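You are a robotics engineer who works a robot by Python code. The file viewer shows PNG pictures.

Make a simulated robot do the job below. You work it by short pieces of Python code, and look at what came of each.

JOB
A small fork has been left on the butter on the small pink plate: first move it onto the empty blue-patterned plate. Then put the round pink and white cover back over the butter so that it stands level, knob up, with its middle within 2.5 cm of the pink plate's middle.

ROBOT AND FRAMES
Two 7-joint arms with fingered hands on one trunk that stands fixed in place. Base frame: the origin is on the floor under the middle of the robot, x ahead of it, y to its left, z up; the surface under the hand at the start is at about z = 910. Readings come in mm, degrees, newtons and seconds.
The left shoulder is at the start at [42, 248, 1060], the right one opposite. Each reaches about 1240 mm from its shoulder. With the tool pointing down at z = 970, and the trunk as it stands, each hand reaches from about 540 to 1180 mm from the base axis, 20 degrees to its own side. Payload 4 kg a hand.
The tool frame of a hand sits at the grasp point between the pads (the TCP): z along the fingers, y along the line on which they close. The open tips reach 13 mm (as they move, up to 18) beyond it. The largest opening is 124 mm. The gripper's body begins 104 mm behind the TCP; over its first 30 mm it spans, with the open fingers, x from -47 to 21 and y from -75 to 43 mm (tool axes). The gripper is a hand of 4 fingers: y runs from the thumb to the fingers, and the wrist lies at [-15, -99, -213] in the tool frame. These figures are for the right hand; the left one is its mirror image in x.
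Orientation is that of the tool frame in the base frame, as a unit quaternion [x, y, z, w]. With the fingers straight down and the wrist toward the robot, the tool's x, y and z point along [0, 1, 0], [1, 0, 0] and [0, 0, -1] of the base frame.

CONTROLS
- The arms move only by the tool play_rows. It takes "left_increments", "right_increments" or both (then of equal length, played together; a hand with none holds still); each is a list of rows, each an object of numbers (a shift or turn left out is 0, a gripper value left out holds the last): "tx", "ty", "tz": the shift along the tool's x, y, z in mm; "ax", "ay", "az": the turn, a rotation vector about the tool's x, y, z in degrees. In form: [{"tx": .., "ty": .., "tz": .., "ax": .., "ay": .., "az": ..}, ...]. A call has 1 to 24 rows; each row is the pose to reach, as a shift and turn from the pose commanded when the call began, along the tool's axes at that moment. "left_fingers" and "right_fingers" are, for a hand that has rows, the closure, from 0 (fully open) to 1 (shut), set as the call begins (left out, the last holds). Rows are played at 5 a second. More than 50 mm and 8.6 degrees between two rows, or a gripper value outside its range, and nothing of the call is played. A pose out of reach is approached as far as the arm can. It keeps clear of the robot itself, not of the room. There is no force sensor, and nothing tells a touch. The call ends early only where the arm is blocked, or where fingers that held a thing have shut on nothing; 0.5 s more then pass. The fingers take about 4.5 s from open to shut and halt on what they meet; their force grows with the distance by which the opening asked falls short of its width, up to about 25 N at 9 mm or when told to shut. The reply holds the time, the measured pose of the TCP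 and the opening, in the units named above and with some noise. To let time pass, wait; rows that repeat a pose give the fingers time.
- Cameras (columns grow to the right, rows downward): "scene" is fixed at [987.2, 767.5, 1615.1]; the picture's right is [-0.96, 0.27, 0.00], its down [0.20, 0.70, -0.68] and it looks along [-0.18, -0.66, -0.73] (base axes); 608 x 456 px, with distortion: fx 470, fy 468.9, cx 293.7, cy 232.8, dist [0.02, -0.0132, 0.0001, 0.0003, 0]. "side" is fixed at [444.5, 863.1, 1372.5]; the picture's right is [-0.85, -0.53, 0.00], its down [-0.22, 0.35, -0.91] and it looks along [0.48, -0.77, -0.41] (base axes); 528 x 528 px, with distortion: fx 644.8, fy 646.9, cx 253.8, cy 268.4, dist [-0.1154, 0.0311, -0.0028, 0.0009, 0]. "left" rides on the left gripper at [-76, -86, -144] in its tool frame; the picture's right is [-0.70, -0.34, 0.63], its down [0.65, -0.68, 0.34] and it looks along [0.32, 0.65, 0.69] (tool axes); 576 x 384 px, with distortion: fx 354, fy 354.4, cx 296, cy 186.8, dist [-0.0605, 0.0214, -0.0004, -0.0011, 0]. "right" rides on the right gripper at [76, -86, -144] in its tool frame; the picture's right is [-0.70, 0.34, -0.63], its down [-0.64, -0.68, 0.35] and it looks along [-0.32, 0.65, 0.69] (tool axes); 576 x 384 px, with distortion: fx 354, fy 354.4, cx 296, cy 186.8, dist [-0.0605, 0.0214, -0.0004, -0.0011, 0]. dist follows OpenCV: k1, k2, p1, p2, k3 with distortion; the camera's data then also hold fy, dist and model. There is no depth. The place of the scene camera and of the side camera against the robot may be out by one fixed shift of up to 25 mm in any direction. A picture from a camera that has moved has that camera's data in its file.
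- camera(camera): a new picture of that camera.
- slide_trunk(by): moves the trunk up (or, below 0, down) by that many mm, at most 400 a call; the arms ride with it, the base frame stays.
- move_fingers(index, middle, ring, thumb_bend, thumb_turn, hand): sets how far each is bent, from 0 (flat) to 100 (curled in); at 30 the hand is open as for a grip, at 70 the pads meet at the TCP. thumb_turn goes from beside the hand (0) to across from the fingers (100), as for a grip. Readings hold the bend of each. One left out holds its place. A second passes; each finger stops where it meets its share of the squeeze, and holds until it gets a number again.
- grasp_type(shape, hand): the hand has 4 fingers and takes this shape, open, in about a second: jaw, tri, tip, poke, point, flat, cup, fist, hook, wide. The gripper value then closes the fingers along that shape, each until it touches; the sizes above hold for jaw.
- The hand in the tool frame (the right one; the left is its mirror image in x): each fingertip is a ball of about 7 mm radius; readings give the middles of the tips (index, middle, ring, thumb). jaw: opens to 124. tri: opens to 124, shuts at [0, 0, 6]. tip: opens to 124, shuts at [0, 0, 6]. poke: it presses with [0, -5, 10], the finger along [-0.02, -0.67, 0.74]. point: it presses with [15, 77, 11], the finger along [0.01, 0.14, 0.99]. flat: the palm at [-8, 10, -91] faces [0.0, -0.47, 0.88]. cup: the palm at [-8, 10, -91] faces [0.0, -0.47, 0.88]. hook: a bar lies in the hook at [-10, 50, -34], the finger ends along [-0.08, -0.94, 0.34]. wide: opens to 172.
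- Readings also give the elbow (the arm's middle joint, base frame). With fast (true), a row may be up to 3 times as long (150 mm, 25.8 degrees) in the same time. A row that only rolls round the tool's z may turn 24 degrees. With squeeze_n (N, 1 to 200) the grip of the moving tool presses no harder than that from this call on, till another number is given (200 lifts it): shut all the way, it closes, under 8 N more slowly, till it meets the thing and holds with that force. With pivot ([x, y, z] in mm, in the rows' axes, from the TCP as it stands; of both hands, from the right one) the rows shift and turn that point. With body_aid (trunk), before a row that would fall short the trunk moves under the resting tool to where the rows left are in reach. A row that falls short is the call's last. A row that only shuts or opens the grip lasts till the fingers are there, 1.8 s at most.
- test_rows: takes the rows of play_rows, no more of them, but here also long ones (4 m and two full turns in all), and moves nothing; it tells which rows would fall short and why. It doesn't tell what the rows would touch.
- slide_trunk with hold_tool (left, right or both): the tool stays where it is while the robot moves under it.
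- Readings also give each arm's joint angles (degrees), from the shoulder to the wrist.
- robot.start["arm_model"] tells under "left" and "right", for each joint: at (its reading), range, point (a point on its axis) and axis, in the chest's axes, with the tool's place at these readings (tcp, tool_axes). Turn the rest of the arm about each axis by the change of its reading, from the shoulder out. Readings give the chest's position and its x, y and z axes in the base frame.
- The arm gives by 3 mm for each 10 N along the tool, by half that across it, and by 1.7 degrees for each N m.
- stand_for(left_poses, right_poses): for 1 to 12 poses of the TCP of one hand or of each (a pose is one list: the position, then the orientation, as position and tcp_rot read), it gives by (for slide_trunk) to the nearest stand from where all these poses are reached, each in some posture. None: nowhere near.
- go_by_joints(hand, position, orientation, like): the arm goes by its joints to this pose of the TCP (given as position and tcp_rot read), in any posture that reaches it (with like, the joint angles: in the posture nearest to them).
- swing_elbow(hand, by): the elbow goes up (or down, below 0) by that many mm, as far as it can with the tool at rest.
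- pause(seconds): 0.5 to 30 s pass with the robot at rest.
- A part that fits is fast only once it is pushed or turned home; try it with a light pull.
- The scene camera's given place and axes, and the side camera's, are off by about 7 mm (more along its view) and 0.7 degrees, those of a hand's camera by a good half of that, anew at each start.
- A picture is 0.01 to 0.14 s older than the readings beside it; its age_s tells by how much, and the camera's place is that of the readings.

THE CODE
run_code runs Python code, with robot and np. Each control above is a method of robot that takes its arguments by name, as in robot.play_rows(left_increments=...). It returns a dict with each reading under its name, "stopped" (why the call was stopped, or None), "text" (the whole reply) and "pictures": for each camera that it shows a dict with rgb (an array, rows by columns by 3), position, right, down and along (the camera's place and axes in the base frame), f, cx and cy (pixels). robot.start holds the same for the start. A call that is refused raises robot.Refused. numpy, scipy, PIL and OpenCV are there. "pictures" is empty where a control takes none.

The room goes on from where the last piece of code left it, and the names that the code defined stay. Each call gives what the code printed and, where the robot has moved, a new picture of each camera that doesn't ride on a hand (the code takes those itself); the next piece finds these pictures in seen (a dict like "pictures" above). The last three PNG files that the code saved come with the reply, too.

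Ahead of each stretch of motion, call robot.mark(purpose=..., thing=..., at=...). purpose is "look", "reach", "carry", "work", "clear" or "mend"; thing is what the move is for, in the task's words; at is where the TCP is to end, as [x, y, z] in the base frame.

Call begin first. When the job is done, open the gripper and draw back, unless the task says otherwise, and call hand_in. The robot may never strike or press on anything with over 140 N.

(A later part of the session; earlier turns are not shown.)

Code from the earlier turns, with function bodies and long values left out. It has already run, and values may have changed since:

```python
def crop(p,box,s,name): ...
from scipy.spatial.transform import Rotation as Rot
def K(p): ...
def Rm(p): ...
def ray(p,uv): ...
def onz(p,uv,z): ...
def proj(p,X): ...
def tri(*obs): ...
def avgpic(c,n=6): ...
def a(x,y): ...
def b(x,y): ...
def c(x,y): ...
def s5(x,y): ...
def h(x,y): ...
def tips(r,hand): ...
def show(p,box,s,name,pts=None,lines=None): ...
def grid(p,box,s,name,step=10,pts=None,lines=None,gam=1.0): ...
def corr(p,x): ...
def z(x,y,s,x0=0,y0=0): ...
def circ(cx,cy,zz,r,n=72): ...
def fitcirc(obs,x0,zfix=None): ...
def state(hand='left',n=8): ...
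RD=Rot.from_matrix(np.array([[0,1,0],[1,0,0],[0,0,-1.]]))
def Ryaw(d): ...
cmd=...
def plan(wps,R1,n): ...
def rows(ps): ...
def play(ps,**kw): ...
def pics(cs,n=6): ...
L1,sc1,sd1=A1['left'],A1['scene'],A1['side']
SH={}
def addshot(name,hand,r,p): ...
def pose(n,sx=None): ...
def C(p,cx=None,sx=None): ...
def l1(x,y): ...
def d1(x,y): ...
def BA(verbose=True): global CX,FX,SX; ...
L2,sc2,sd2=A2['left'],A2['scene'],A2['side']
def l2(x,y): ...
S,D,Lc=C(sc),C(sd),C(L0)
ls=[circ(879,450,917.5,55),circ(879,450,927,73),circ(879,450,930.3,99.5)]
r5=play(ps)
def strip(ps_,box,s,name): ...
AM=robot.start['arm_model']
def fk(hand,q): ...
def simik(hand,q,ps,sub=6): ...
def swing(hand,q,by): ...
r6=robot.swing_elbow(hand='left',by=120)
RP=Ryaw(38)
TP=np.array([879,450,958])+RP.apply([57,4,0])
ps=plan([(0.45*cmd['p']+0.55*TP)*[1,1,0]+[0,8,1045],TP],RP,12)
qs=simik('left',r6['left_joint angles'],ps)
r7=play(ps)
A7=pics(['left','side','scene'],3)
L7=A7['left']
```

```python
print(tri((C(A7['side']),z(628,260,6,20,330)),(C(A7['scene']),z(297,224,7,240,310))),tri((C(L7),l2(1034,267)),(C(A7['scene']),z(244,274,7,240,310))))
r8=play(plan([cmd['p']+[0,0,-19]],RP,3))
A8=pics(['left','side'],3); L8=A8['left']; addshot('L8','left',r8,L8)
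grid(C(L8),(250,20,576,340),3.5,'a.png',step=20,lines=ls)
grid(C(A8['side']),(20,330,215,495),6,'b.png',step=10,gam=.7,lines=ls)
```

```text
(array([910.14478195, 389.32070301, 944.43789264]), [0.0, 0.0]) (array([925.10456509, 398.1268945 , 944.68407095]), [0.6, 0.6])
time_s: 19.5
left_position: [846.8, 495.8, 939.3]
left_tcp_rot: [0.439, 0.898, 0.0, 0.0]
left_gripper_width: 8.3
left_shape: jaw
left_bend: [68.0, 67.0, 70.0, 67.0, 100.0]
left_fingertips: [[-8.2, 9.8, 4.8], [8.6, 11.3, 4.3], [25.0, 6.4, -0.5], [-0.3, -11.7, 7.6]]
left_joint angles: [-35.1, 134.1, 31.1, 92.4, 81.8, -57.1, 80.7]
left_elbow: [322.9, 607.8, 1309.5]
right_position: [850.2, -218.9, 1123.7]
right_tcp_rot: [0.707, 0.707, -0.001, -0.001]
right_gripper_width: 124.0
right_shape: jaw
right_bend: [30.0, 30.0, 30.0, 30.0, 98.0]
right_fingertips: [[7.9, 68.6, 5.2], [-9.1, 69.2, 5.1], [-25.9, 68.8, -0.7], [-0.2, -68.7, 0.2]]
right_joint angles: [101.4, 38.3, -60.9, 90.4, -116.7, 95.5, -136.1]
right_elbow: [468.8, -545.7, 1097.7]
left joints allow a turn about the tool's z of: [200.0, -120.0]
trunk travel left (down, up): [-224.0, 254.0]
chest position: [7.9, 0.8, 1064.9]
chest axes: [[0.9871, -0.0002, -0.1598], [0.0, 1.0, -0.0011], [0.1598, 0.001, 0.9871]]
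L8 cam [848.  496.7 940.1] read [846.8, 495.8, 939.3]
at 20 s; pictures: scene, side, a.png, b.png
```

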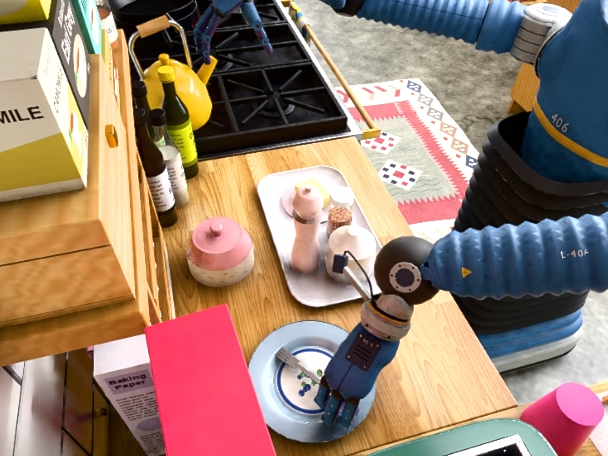

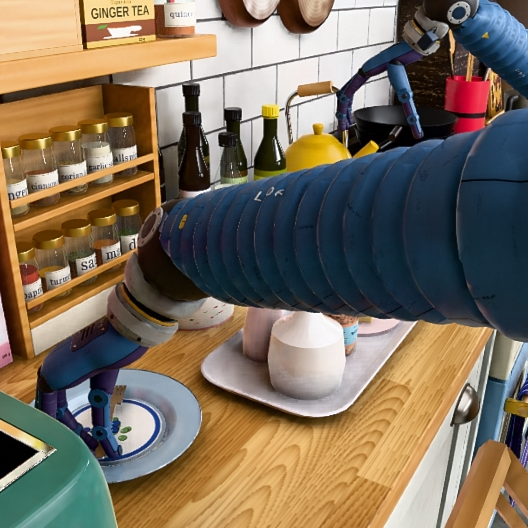

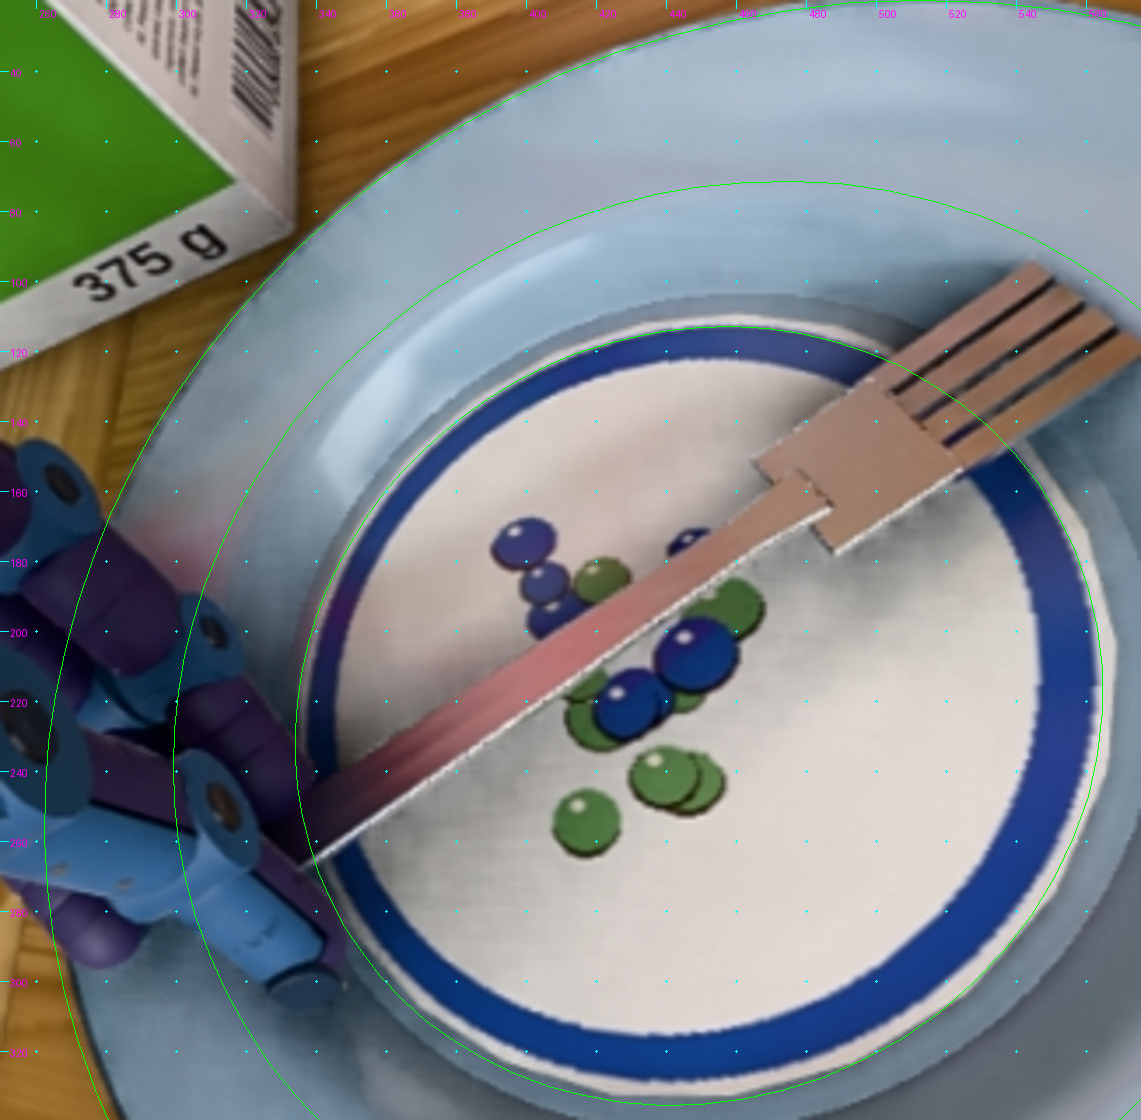

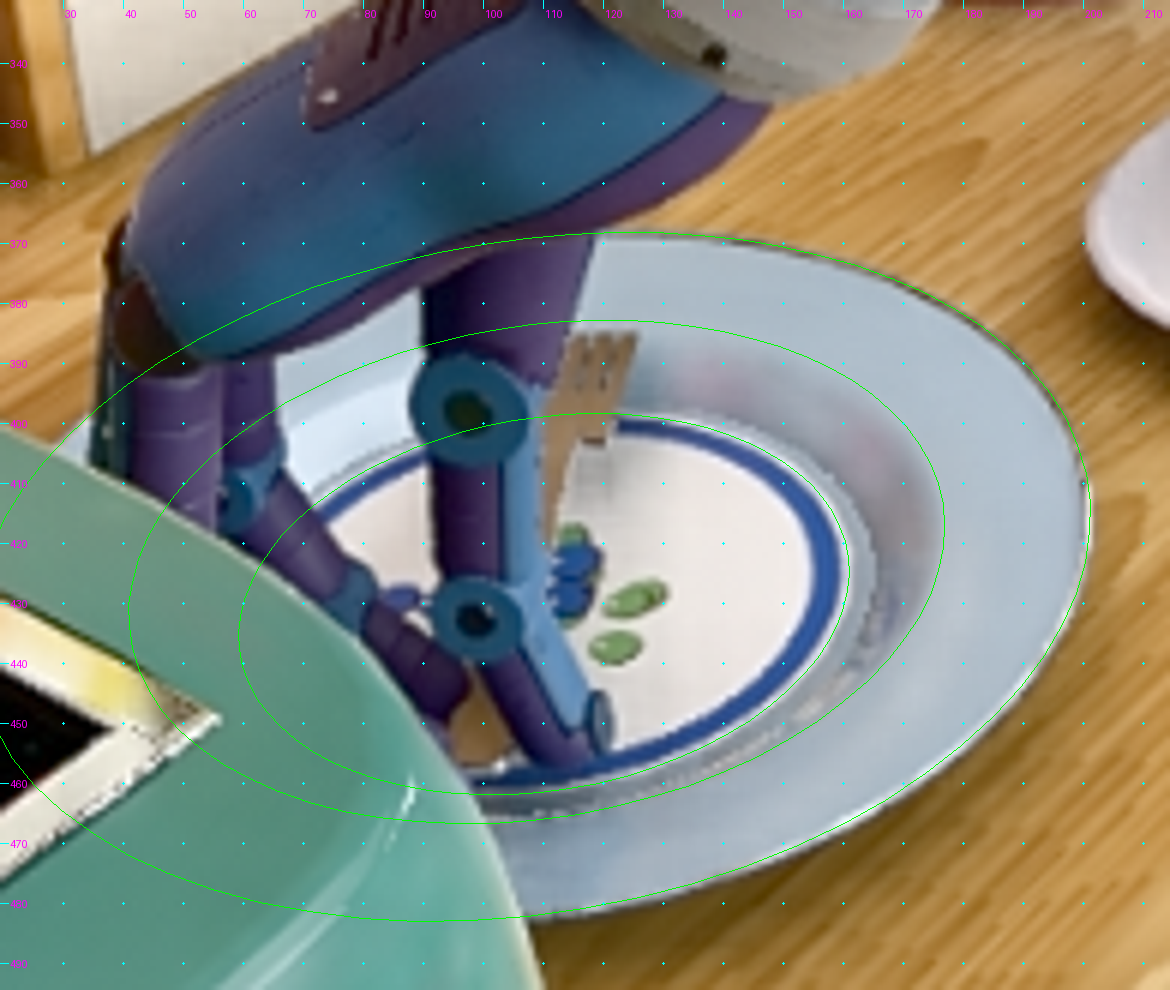

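```python
robot.mark(purpose='clear',thing='small fork',at=[825,485,1150])
r9=play([(cmd['p'],cmd['R'])],left_fingers=0.78)
A9=pics(['left'],3); L9=A9['left']; addshot('L9','left',r9,L9)
grid(C(L9),(250,20,576,340),3.5,'a.png',step=20,lines=ls)
cmdL=cmd
cmdR={'p':np.array([850.6,-220.5,1123.7]),'R':SH['R0']['R']}
cmd=cmdR
KN=FX['knob']
for yaw in (0,20,40,55):
    R=Ryaw(yaw)
    pp=plan([(850,-90,1130),(900,60,1125),(965,160,1100),(975,173,1060)],R,16)+[(np.array([975,173,1005]),R),(np.array([975,173,1080]),R),(np.array([880,80,1085]),R),(np.array([760,66,1085]),R),(np.array([760,66,1018]),R)]
    qs=simik('right',r9['right_joint angles'],pp)
    print('yaw',yaw,robot.test_rows(right_increments=rows(pp))['text'].split('\n')[0])
    for i in (8,16,20): print('   ',qs[i].round(),fk('right',qs[i])[2][3:6].round().tolist())
cmd=cmdL
```

```text
time_s: 20.9
left_position: [846.9, 495.7, 939.3]
left_tcp_rot: [0.439, 0.898, 0.0, 0.0]
left_gripper_width: 26.9
left_shape: jaw
left_bend: [61.0, 61.0, 61.0, 61.0, 100.0]
left_fingertips: [[-8.3, 21.4, 5.0], [9.0, 22.3, 5.1], [24.6, 20.9, -0.4], [0.2, -22.0, 7.5]]
left_joint angles: [-35.1, 134.1, 31.1, 92.4, 81.8, -57.1, 80.7]
left_elbow: [322.9, 607.8, 1309.5]
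right_position: [850.3, -219.0, 1123.5]
right_tcp_rot: [0.707, 0.707, -0.001, -0.001]
right_gripper_width: 124.0
right_shape: jaw
right_bend: [30.0, 30.0, 30.0, 30.0, 98.0]
right_fingertips: [[7.9, 68.6, 5.2], [-9.1, 69.2, 5.1], [-25.9, 68.8, -0.7], [-0.2, -68.7, 0.2]]
right_joint angles: [101.4, 38.3, -60.9, 90.4, -116.7, 95.5, -136.1]
right_elbow: [468.8, -545.7, 1097.7]
left joints allow a turn about the tool's z of: [200.0, -120.0]
trunk travel left (down, up): [-224.0, 254.0]
chest position: [7.9, 0.7, 1064.9]
chest axes: [[0.9871, -0.0002, -0.1599], [0.0, 1.0, -0.001], [0.1599, 0.001, 0.9871]]
L9 cam [848.2 496.6 940.2] read [846.9, 495.7, 939.3]
yaw 0 every row is in reach
    [ 105.   13.  -67.   73. -123.   95. -127.] [[552.0, -336.0, 1132.0], [651.0, -232.0, 1198.0], [792.0, 26.0, 1339.0]]
    [ 102.   -3.  -72.   49. -128.   81. -130.] [[559.0, -183.0, 1097.0], [680.0, -88.0, 1131.0], [876.0, 158.0, 1218.0]]
    [  97.   19.  -69.   99. -125.  101. -110.] [[547.0, -384.0, 1061.0], [608.0, -250.0, 1116.0], [661.0, 51.0, 1231.0]]
yaw 20 every row is in reach
    [ 104.   14.  -65.   74. -119.   90. -138.] [[551.0, -347.0, 1124.0], [652.0, -246.0, 1192.0], [797.0, 6.0, 1339.0]]
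    [ 100.   -1.  -68.   50. -121.   75. -151.] [[562.0, -204.0, 1084.0], [685.0, -113.0, 1122.0], [887.0, 125.0, 1218.0]]
    [  95.   21.  -66.   99. -120.   91. -129.] [[540.0, -406.0, 1045.0], [607.0, -276.0, 1105.0], [672.0, 18.0, 1231.0]]
yaw 40 right hand would fall short: row 15, 16, 17, 18 (row 15: joint 7 at its end (1 is at the shoulder); short by 9.0 mm and 1.0 degrees; another posture of the arm reaches the last pose; with body_aid the robot looks for a place from which the rows are in reach)
    [ 103.   15.  -63.   73. -114.   87. -150.] [[551.0, -354.0, 1116.0], [654.0, -257.0, 1186.0], [806.0, -12.0, 1339.0]]
    [ 103.    4.  -76.   48. -102.   67. -169.] [[563.0, -253.0, 1103.0], [697.0, -175.0, 1134.0], [927.0, 44.0, 1208.0]]
    [ 112.   27.  -88.   98.  -98.   65. -145.] [[511.0, -450.0, 1169.0], [593.0, -317.0, 1195.0], [694.0, -9.0, 1231.0]]
yaw 55 right hand would fall short: row 12, 13, 14, 15, 16, 17, 18, 19, 20 (row 12: joint 7 at its end (1 is at the shoulder); short by 28.0 mm and 3.0 degrees; another posture of the arm reaches the last pose; with body_aid the robot looks for a place from which the rows are in reach)
    [ 103.   15.  -62.   72. -110.   85. -159.] [[551.0, -355.0, 1110.0], [657.0, -262.0, 1181.0], [816.0, -25.0, 1339.0]]
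    [ 112.    8.  -80.   68.  -91.   70. -169.] [[548.0, -282.0, 1184.0], [648.0, -168.0, 1231.0], [792.0, 111.0, 1320.0]]
    [ 106.   27.  -80.   95.  -92.   66. -164.] [[519.0, -451.0, 1126.0], [605.0, -323.0, 1163.0], [715.0, -24.0, 1231.0]]
at 21 s; pictures: scene, side, a.png
```

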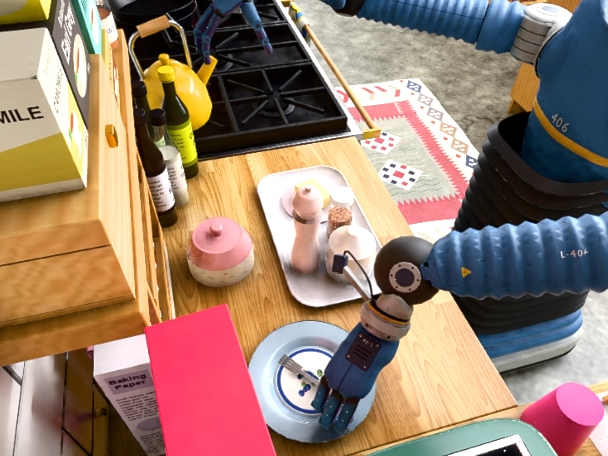

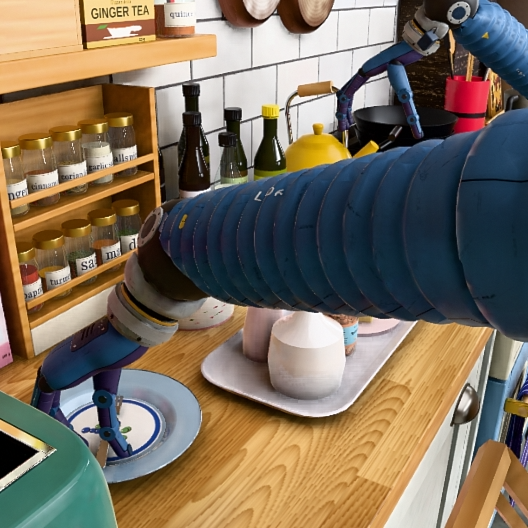

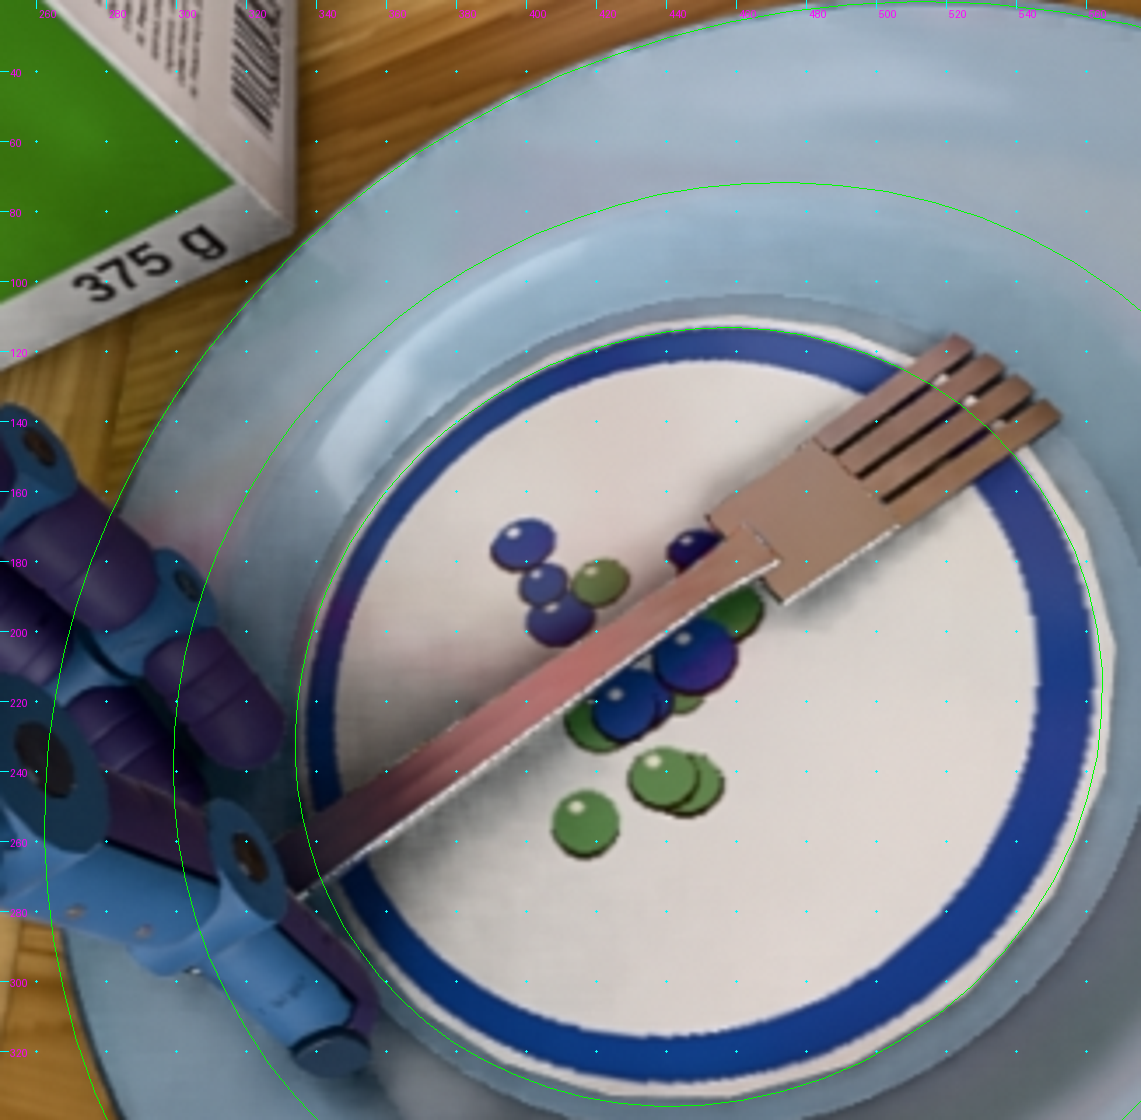

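```python
cmd=cmdL
robot.mark(purpose='clear',thing='small fork',at=[825,485,1150])
r10=play(plan([cmd['p']+[0,0,70],(825,485,1150)],RP,12),left_fingers=0.0)
def playR(ps,**kw):
    r=robot.play_rows(right_increments=rows(ps),**kw)
    if r['stopped'] is None: cmd['p'],cmd['R']=np.array(ps[-1][0]),ps[-1][1]
    else: cmd['p'],cmd['R']=np.array(r['right_position']),Rot.from_quat(r['right_tcp_rot'])
    print('\n'.join(l for l in r['text'].split('\n') if not l.startswith('left'))); return r
if r10['stopped'] is None:
    cmd=cmdR
    robot.mark(purpose='reach',thing='round pink and white cover',at=[974,173,1008])
    r11=playR(plan([(852,-90,1128),(900,60,1120),(958,153,1095),(974,173,1060)],RD,16),right_fingers=0.6)
    A11=pics(['right','side','scene','left'],4); R11=A11['right']; addshot('R11','right',r11,R11)
    T11=tips(r11,'right')
    grid(C(R11),(0,0,576,384),2.2,'a.png',step=20,pts=np.vstack([T11,KN]))
    grid(C(A11['side']),(130,120,320,340),5,'b.png',step=10,gam=.7,pts=T11)
    grid(C(A11['scene']),(170,130,340,300),6,'c.png',step=10,pts=T11)
```

```text
time_s: 23.7
left_position: [823.5, 483.1, 1151.3]
left_tcp_rot: [0.439, 0.898, -0.001, 0.001]
left_gripper_width: 123.7
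left_shape: jaw
left_bend: [30.0, 30.0, 30.0, 30.0, 98.0]
left_fingertips: [[-8.3, 68.6, 4.8], [8.7, 68.4, 4.8], [26.0, 69.2, -0.2], [-0.4, -69.0, 2.2]]
left_joint angles: [-23.2, 136.2, 35.6, 86.9, 94.2, -69.7, 67.6]
left_elbow: [274.2, 592.4, 1376.7]
right_position: [850.4, -219.2, 1123.4]
right_tcp_rot: [0.707, 0.707, -0.001, -0.001]
right_gripper_width: 124.0
right_shape: jaw
right_bend: [30.0, 30.0, 30.0, 30.0, 98.0]
right_fingertips: [[7.9, 68.6, 5.2], [-9.1, 69.2, 5.1], [-25.9, 68.8, -0.7], [-0.2, -68.7, 0.2]]
right_joint angles: [101.4, 38.3, -60.9, 90.3, -116.7, 95.5, -136.2]
right_elbow: [468.8, -545.7, 1097.7]
left joints allow a turn about the tool's z of: [160.0, -80.0]
trunk travel left (down, up): [-224.0, 254.0]
chest position: [7.6, 0.5, 1064.9]
chest axes: [[0.9872, -0.0001, -0.1596], [0.0, 1.0, -0.0008], [0.1596, 0.0007, 0.9872]]
time_s: 28.2
right_position: [973.1, 172.5, 1062.2]
right_tcp_rot: [0.707, 0.707, -0.001, -0.001]
right_gripper_width: 50.2
right_shape: jaw
right_bend: [54.0, 54.0, 54.0, 54.0, 100.0]
right_fingertips: [[7.2, 32.1, 4.3], [-9.2, 32.1, 5.6], [-24.2, 32.4, -0.3], [0.4, -32.5, 7.1]]
right_joint angles: [109.1, -2.5, -79.0, 48.2, -118.0, 80.7, -129.6]
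right_elbow: [548.8, -189.7, 1161.7]
right joints allow a turn about the tool's z of: [40.0, -30.0]
trunk travel left (down, up): [-224.0, 254.0]
chest position: [8.6, 3.1, 1065.4]
chest axes: [[0.9873, -0.0006, -0.1589], [0.0, 1.0, -0.0037], [0.1589, 0.0036, 0.9873]]
R11 cam [ 972.9  172.2 1062.8] read [973.1, 172.5, 1062.2]
at 28 s; pictures: scene, side, a.png, b.png, c.png
```

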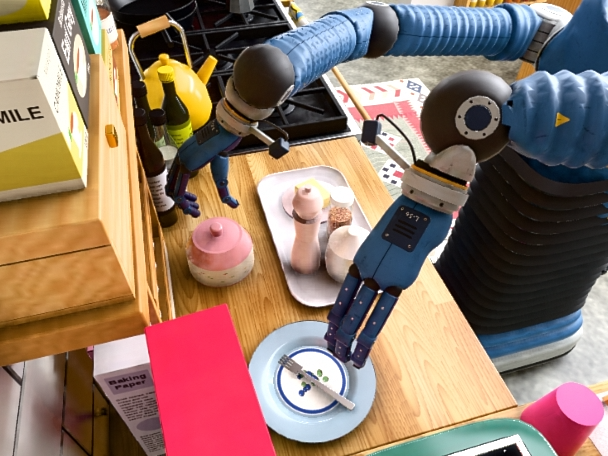

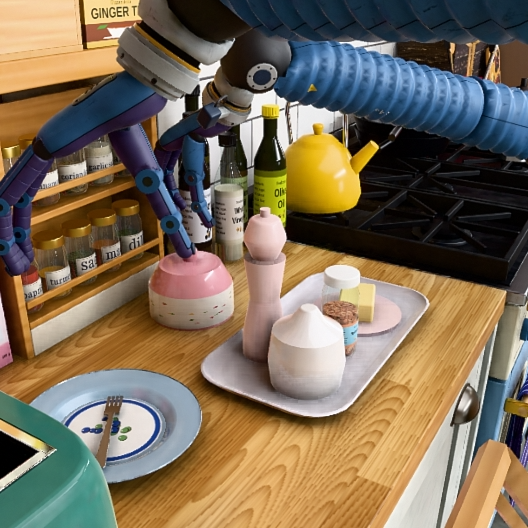

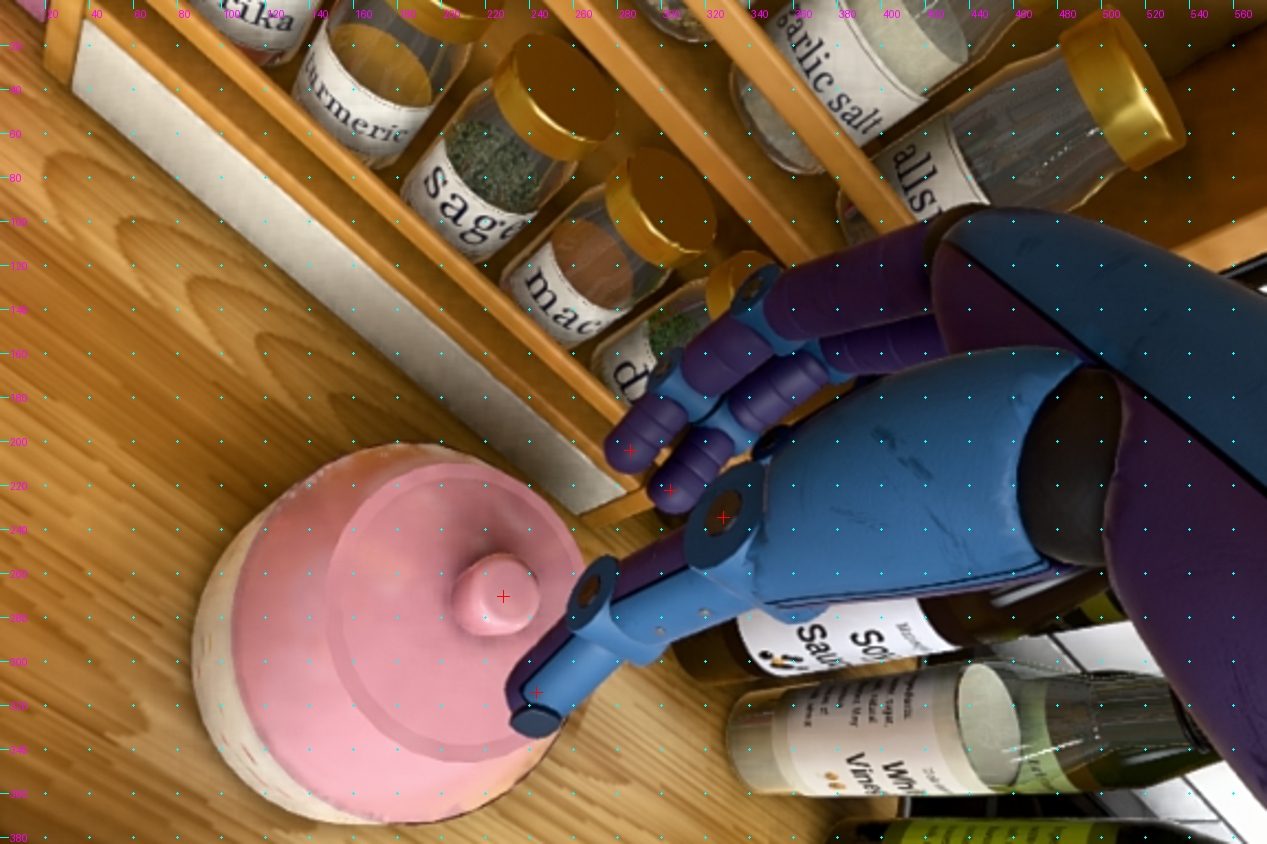

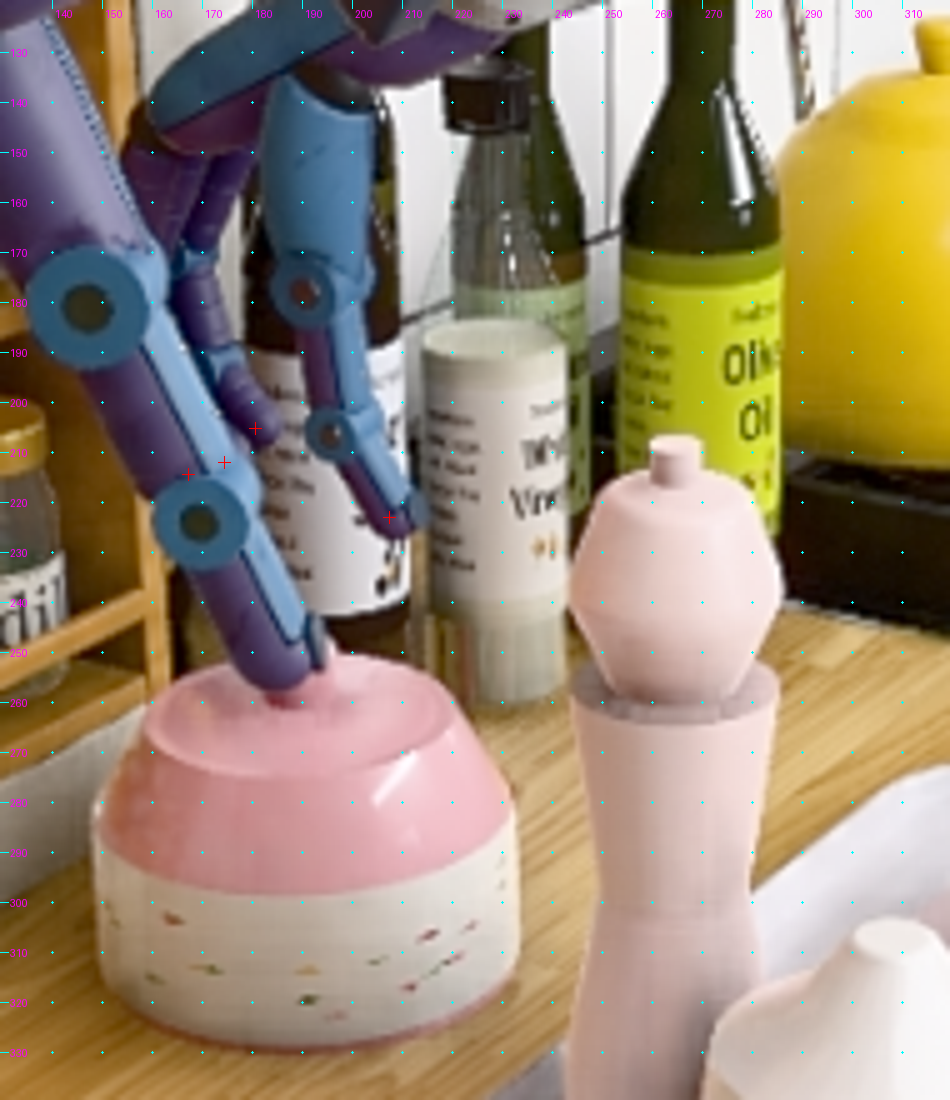

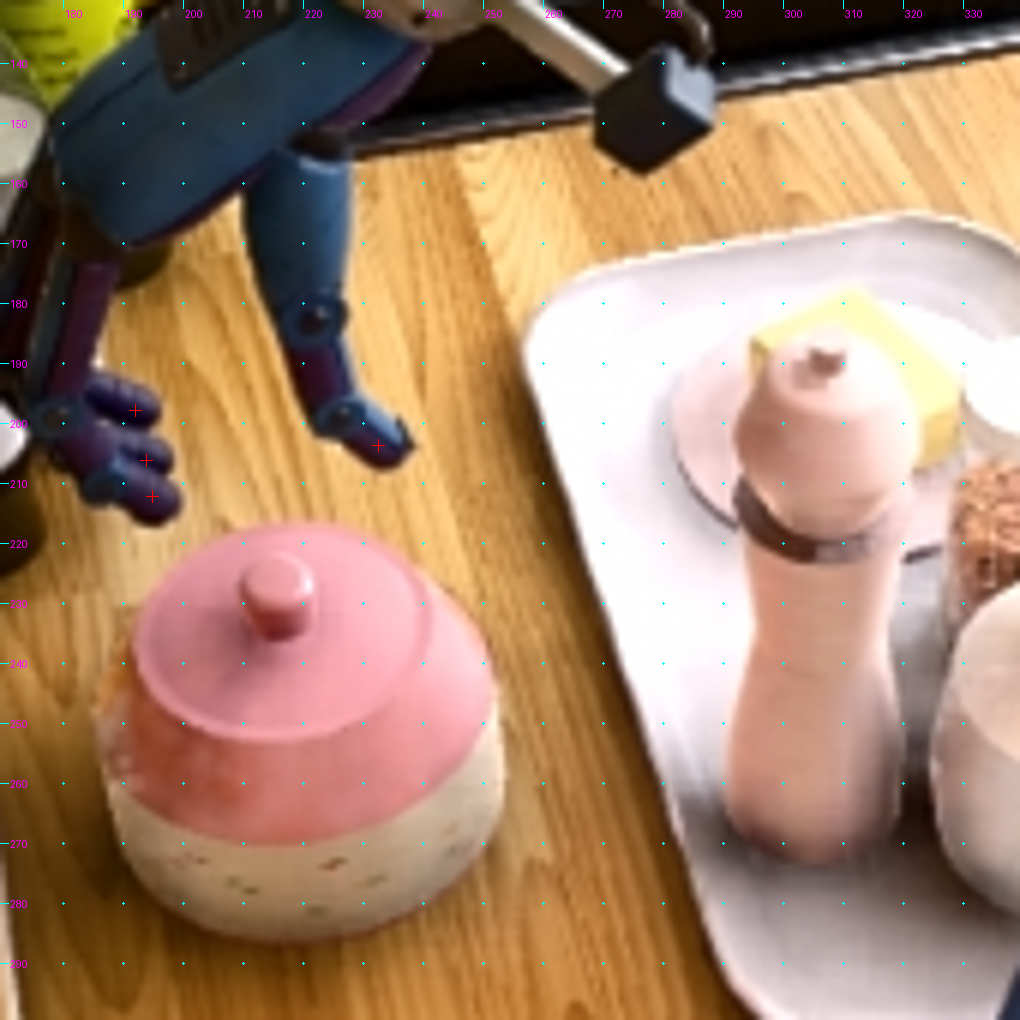

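```python
def atr(p,uv,c_,r_):
    o,d=ray(p,uv); t=np.linspace(100,1300,24001); X=o+t[:,None]*d
    k=np.argmax(np.linalg.norm(X[:,:2]-c_[:2],axis=1)<r_); return X[k].round(1)
D1,S1=C(sd1),C(sc1)
print('knob base',atr(D1,(189,261.3),KN,9),atr(S1,(216,236.3),KN,9))
print('knob',tri((D1,(189,249)),(S1,(215.8,226)),(C(R11),z(502,593,2.2))))
ob=[(C(L1),h(*u)) for u in [(773,510),(800,420),(870,357),(970,333),(1030,344),(1120,405),(800,610),(880,682),(980,703),(1080,680),(1140,625)]]
ob+=[(C(L2),l2(*u)) for u in [(288,720),(330,560),(440,420),(600,322),(770,292),(1050,390),(1130,490),(1110,990),(1000,1095)]]
ob+=[(D,a(*u)) for u in [(620,435),(720,478),(790,530),(816,600),(780,675),(690,720),(580,745),(480,752)]]
PK=fitcirc(ob,[760,60,920,60]); print('pink',PK)
prof=[(1009,9),(1006.5,10.6),(995,9),(991,43.5),(957,61),(912,62)]
def cover(c_,dz=0,R=None):
    out=[]
    for zz,r_ in prof:
        Q=circ(0,0,zz-1009,r_)
        if R is not None: Q=R.apply(Q)
        out.append(Q+[c_[0],c_[1],1009+dz])
    return out
show(C(R11),(70,180,300,384),5,'a.png',lines=cover(KN))
show(D1,(140,235,245,335),9,'b.png',lines=cover(KN))
show(C(L1),(360,140,576,370),4,'c.png',lines=[circ(*PK[0])])
```

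```text
knob base [969.9 180.1 994.2] [977.9 181.  991.8]
knob (array([ 974.81241691,  173.36367753, 1009.73188434]), [0.6, 0.1, 0.5])
pink (array([759.7,  63.3, 921.1,  65.9]), np.float64(1.5))
at 28 s; pictures: a.png, b.png, c.png
```

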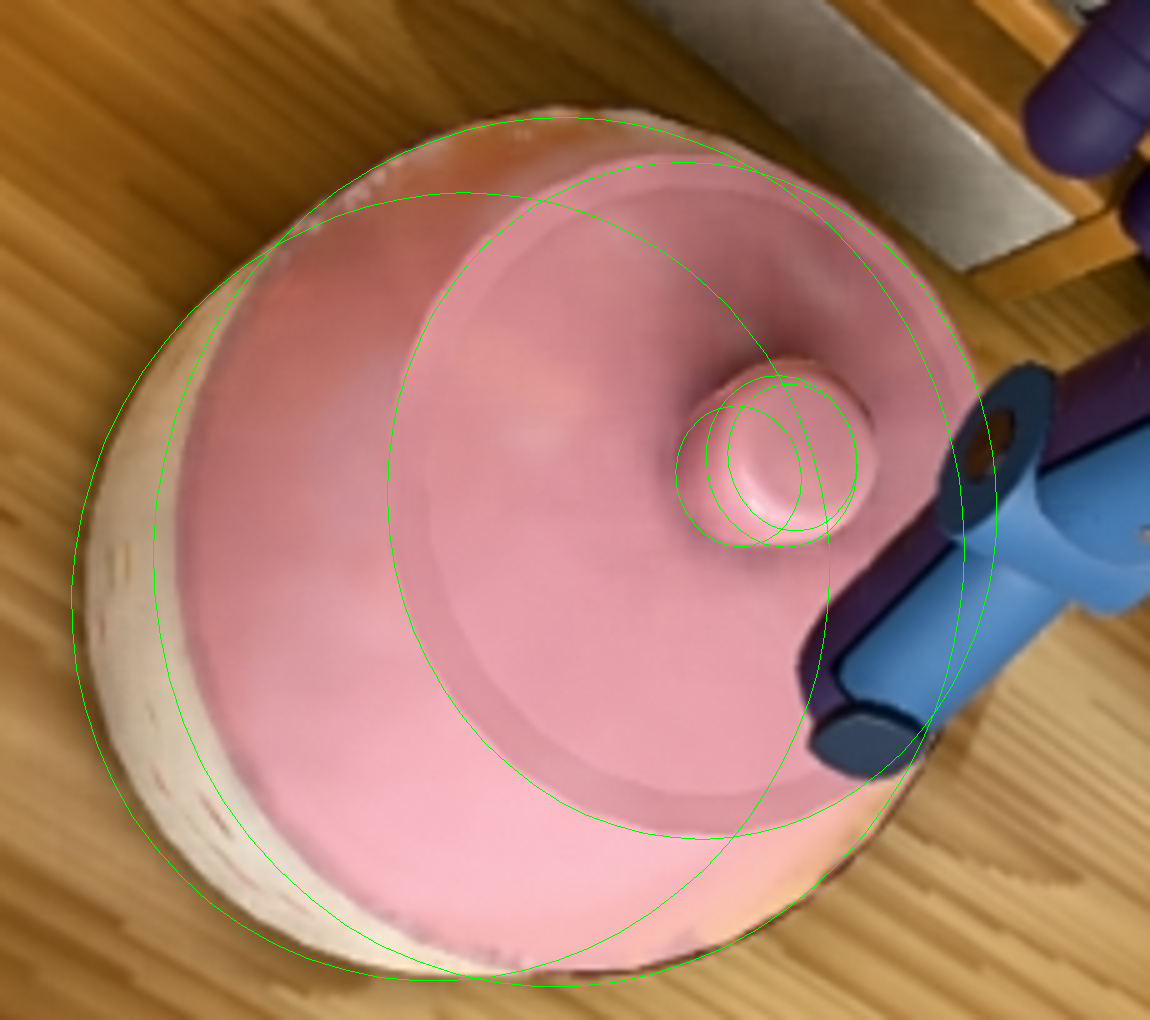

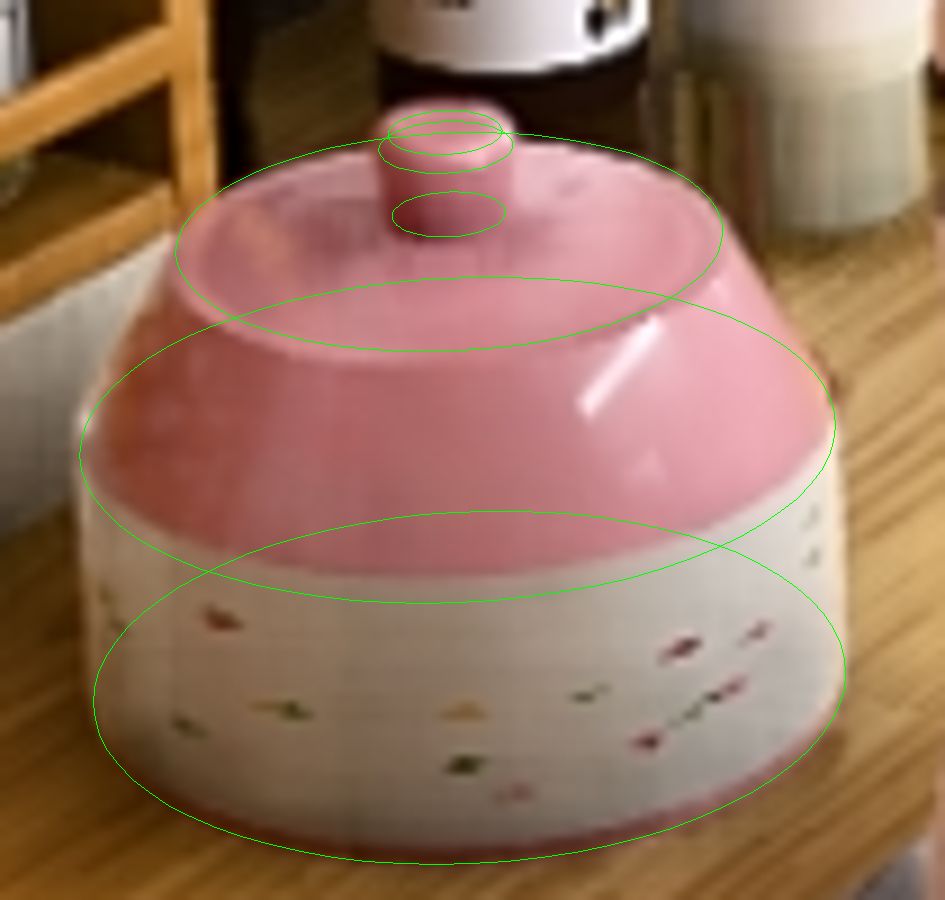

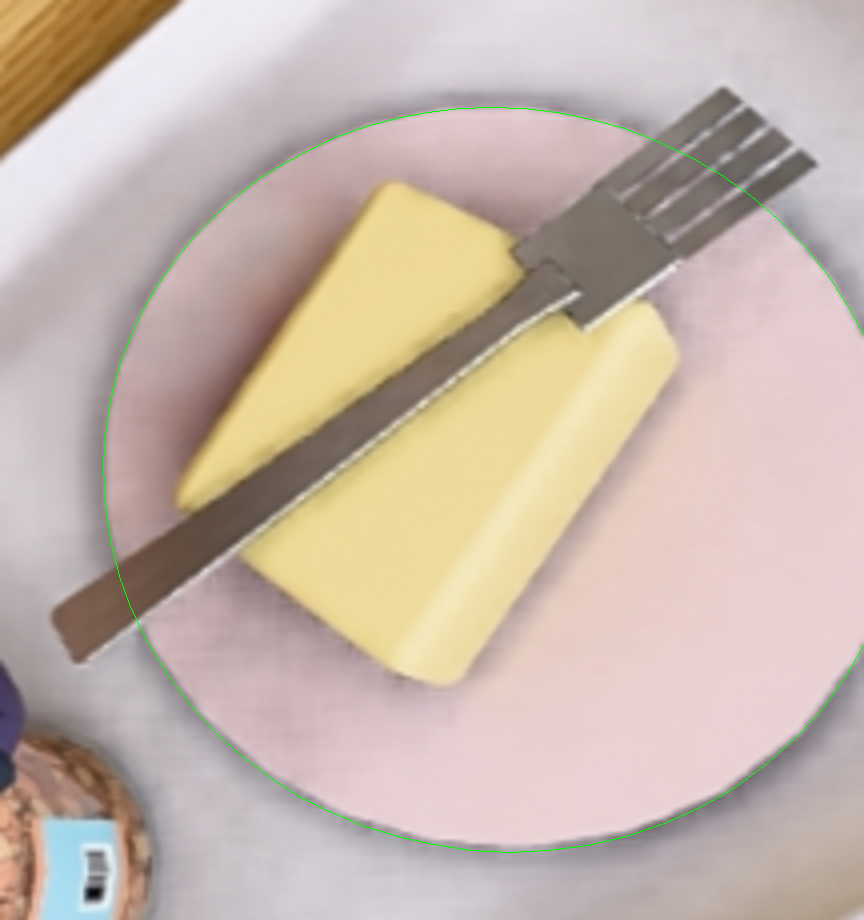

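```python
robot.mark(purpose='reach',thing='round pink and white cover',at=[973,173,1009])
r12=playR(plan([(973.6,173.6,1007.3)],RD,5))
A12=pics(['right','scene'],3); R12=A12['right']; addshot('R12','right',r12,R12)
prof=[(1010.5,9),(1008,11),(994,9.5),(991,43.5),(961,61),(911,60)]
grid(C(R12),(60,120,400,384),3.3,'a.png',step=20,lines=cover(KN))
grid(C(A12['scene']),(170,130,340,300),6,'c.png',step=10)
```

```text
time_s: 29.6
right_position: [973.0, 175.0, 1009.0]
right_tcp_rot: [0.707, 0.707, -0.001, -0.001]
right_gripper_width: 50.2
right_shape: jaw
right_bend: [54.0, 54.0, 54.0, 54.0, 100.0]
right_fingertips: [[7.2, 32.1, 4.3], [-9.2, 32.1, 5.6], [-24.2, 32.4, -0.3], [0.4, -32.5, 7.1]]
right_joint angles: [107.8, -1.1, -84.5, 51.4, -116.0, 77.1, -125.8]
right_elbow: [554.6, -205.1, 1148.2]
right joints allow a turn about the tool's z of: [50.0, -40.0]
trunk travel left (down, up): [-224.0, 254.0]
chest position: [8.5, 3.0, 1065.7]
chest axes: [[0.9874, -0.0005, -0.1585], [0.0, 1.0, -0.0036], [0.1585, 0.0035, 0.9874]]
R12 cam [ 972.2  173.  1008.5] read [973.0, 175.0, 1009.0]
at 30 s; pictures: scene, side, a.png, c.png
```

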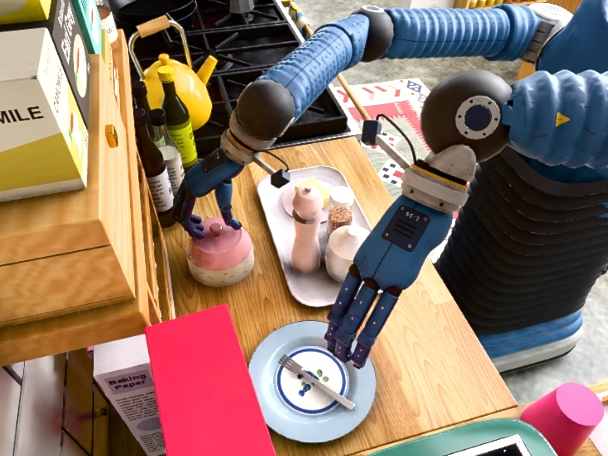

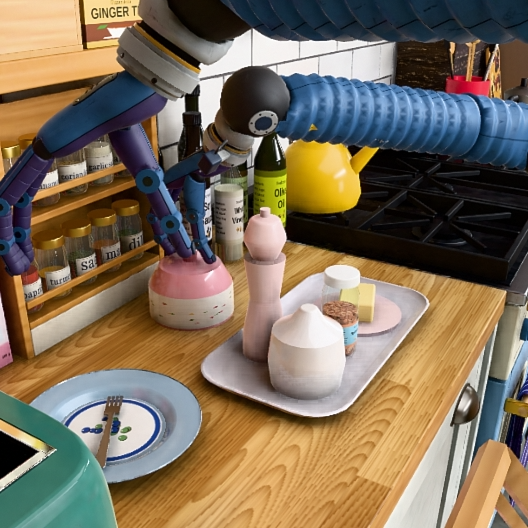

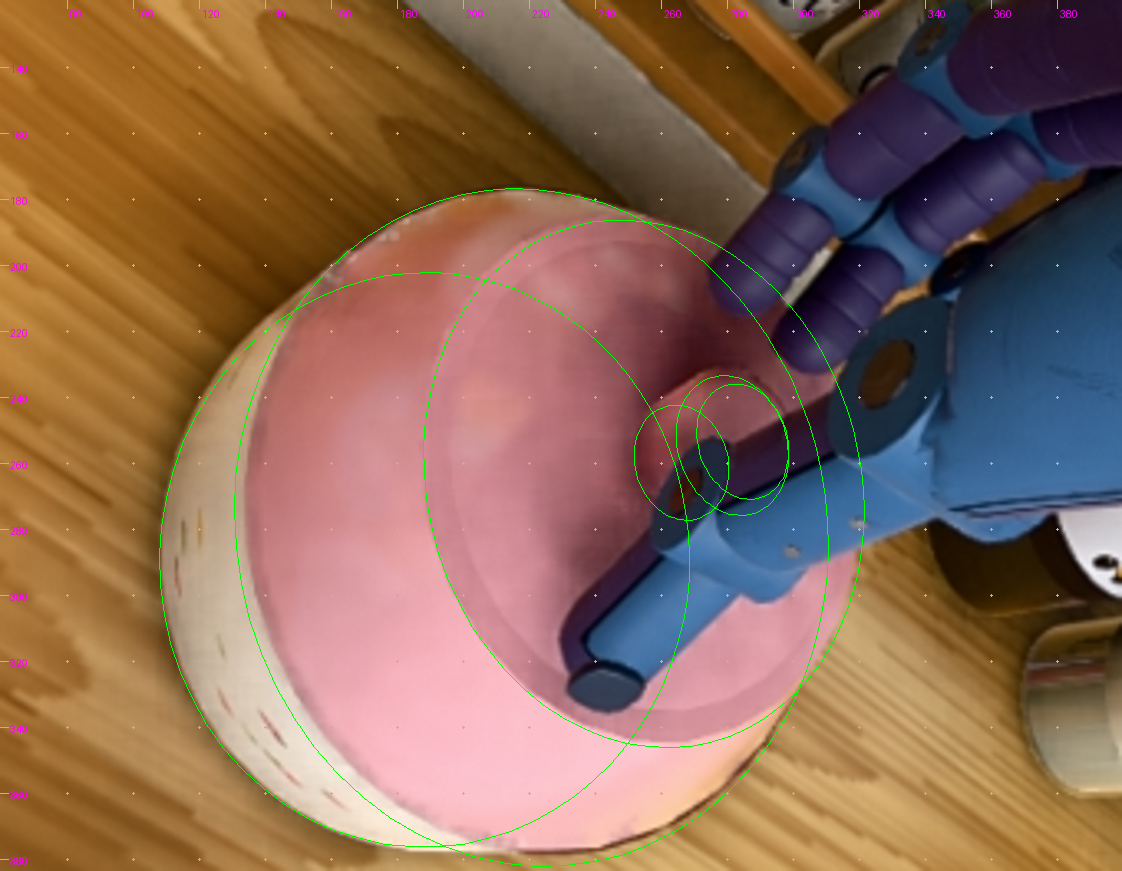

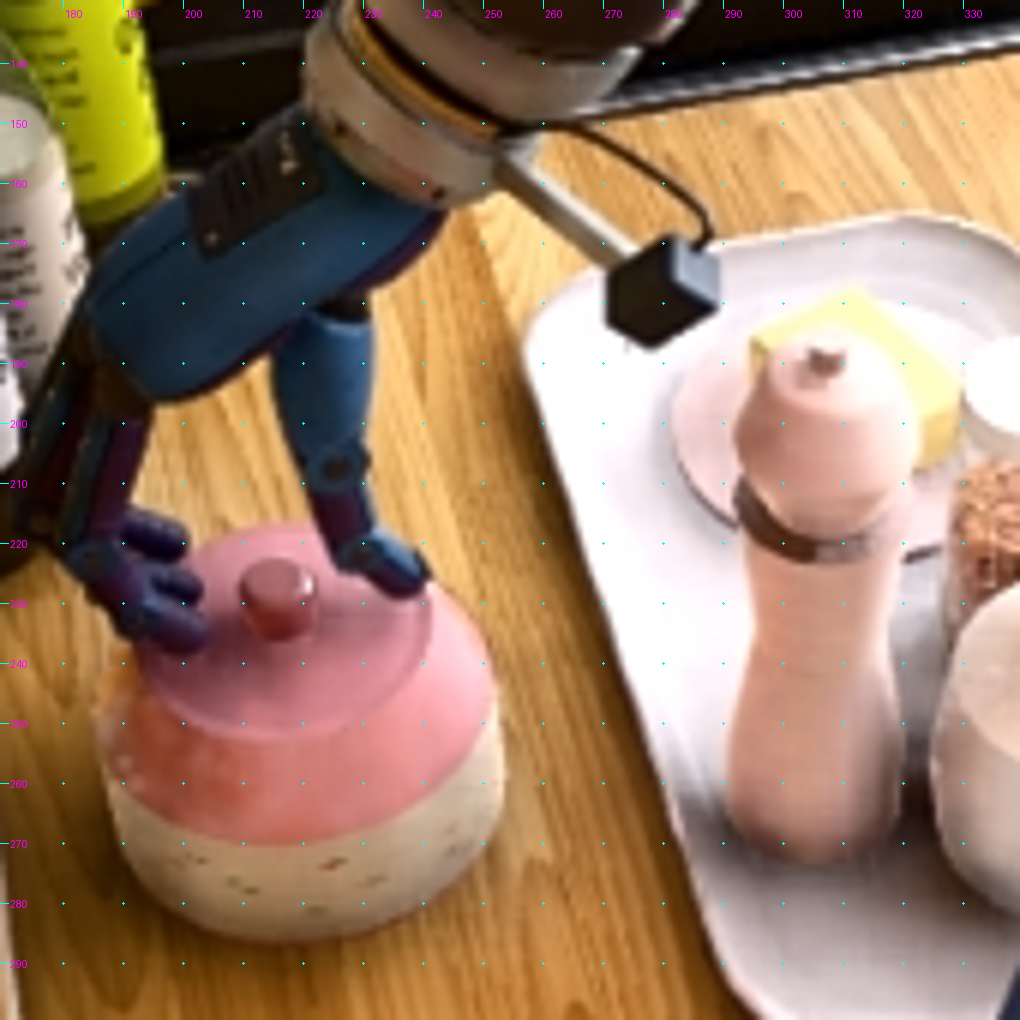

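```python
r13=playR([(cmd['p'],cmd['R'])],right_fingers=1.0,squeeze_n=20)
A13=pics(['right','scene'],3); R13=A13['right']; addshot('R13','right',r13,R13)
grid(C(R13),(60,120,400,384),3.3,'a.png',step=20,lines=cover(KN))
grid(C(A13['scene']),(170,180,290,300),8,'c.png',step=10)
```

```text
time_s: 31.5
right_position: [973.0, 175.2, 1009.1]
right_tcp_rot: [0.707, 0.707, -0.002, -0.001]
right_gripper_width: 18.2
right_shape: jaw
right_bend: [64.0, 63.0, 68.0, 64.0, 100.0]
right_fingertips: [[7.8, 16.3, 5.0], [-9.1, 17.8, 5.1], [-25.3, 10.7, -0.1], [0.5, -14.9, 7.6]]
right_joint angles: [107.8, -1.1, -84.5, 51.4, -116.0, 77.2, -125.9]
right_elbow: [554.6, -205.1, 1148.2]
right joints allow a turn about the tool's z of: [50.0, -40.0]
trunk travel left (down, up): [-224.0, 254.0]
chest position: [8.5, 3.2, 1065.7]
chest axes: [[0.9874, -0.0005, -0.1585], [-0.0001, 1.0, -0.0038], [0.1585, 0.0037, 0.9874]]
R13 cam [ 972.1  173.2 1008.6] read [973.0, 175.2, 1009.1]
at 32 s; pictures: scene, side, a.png, c.png
```

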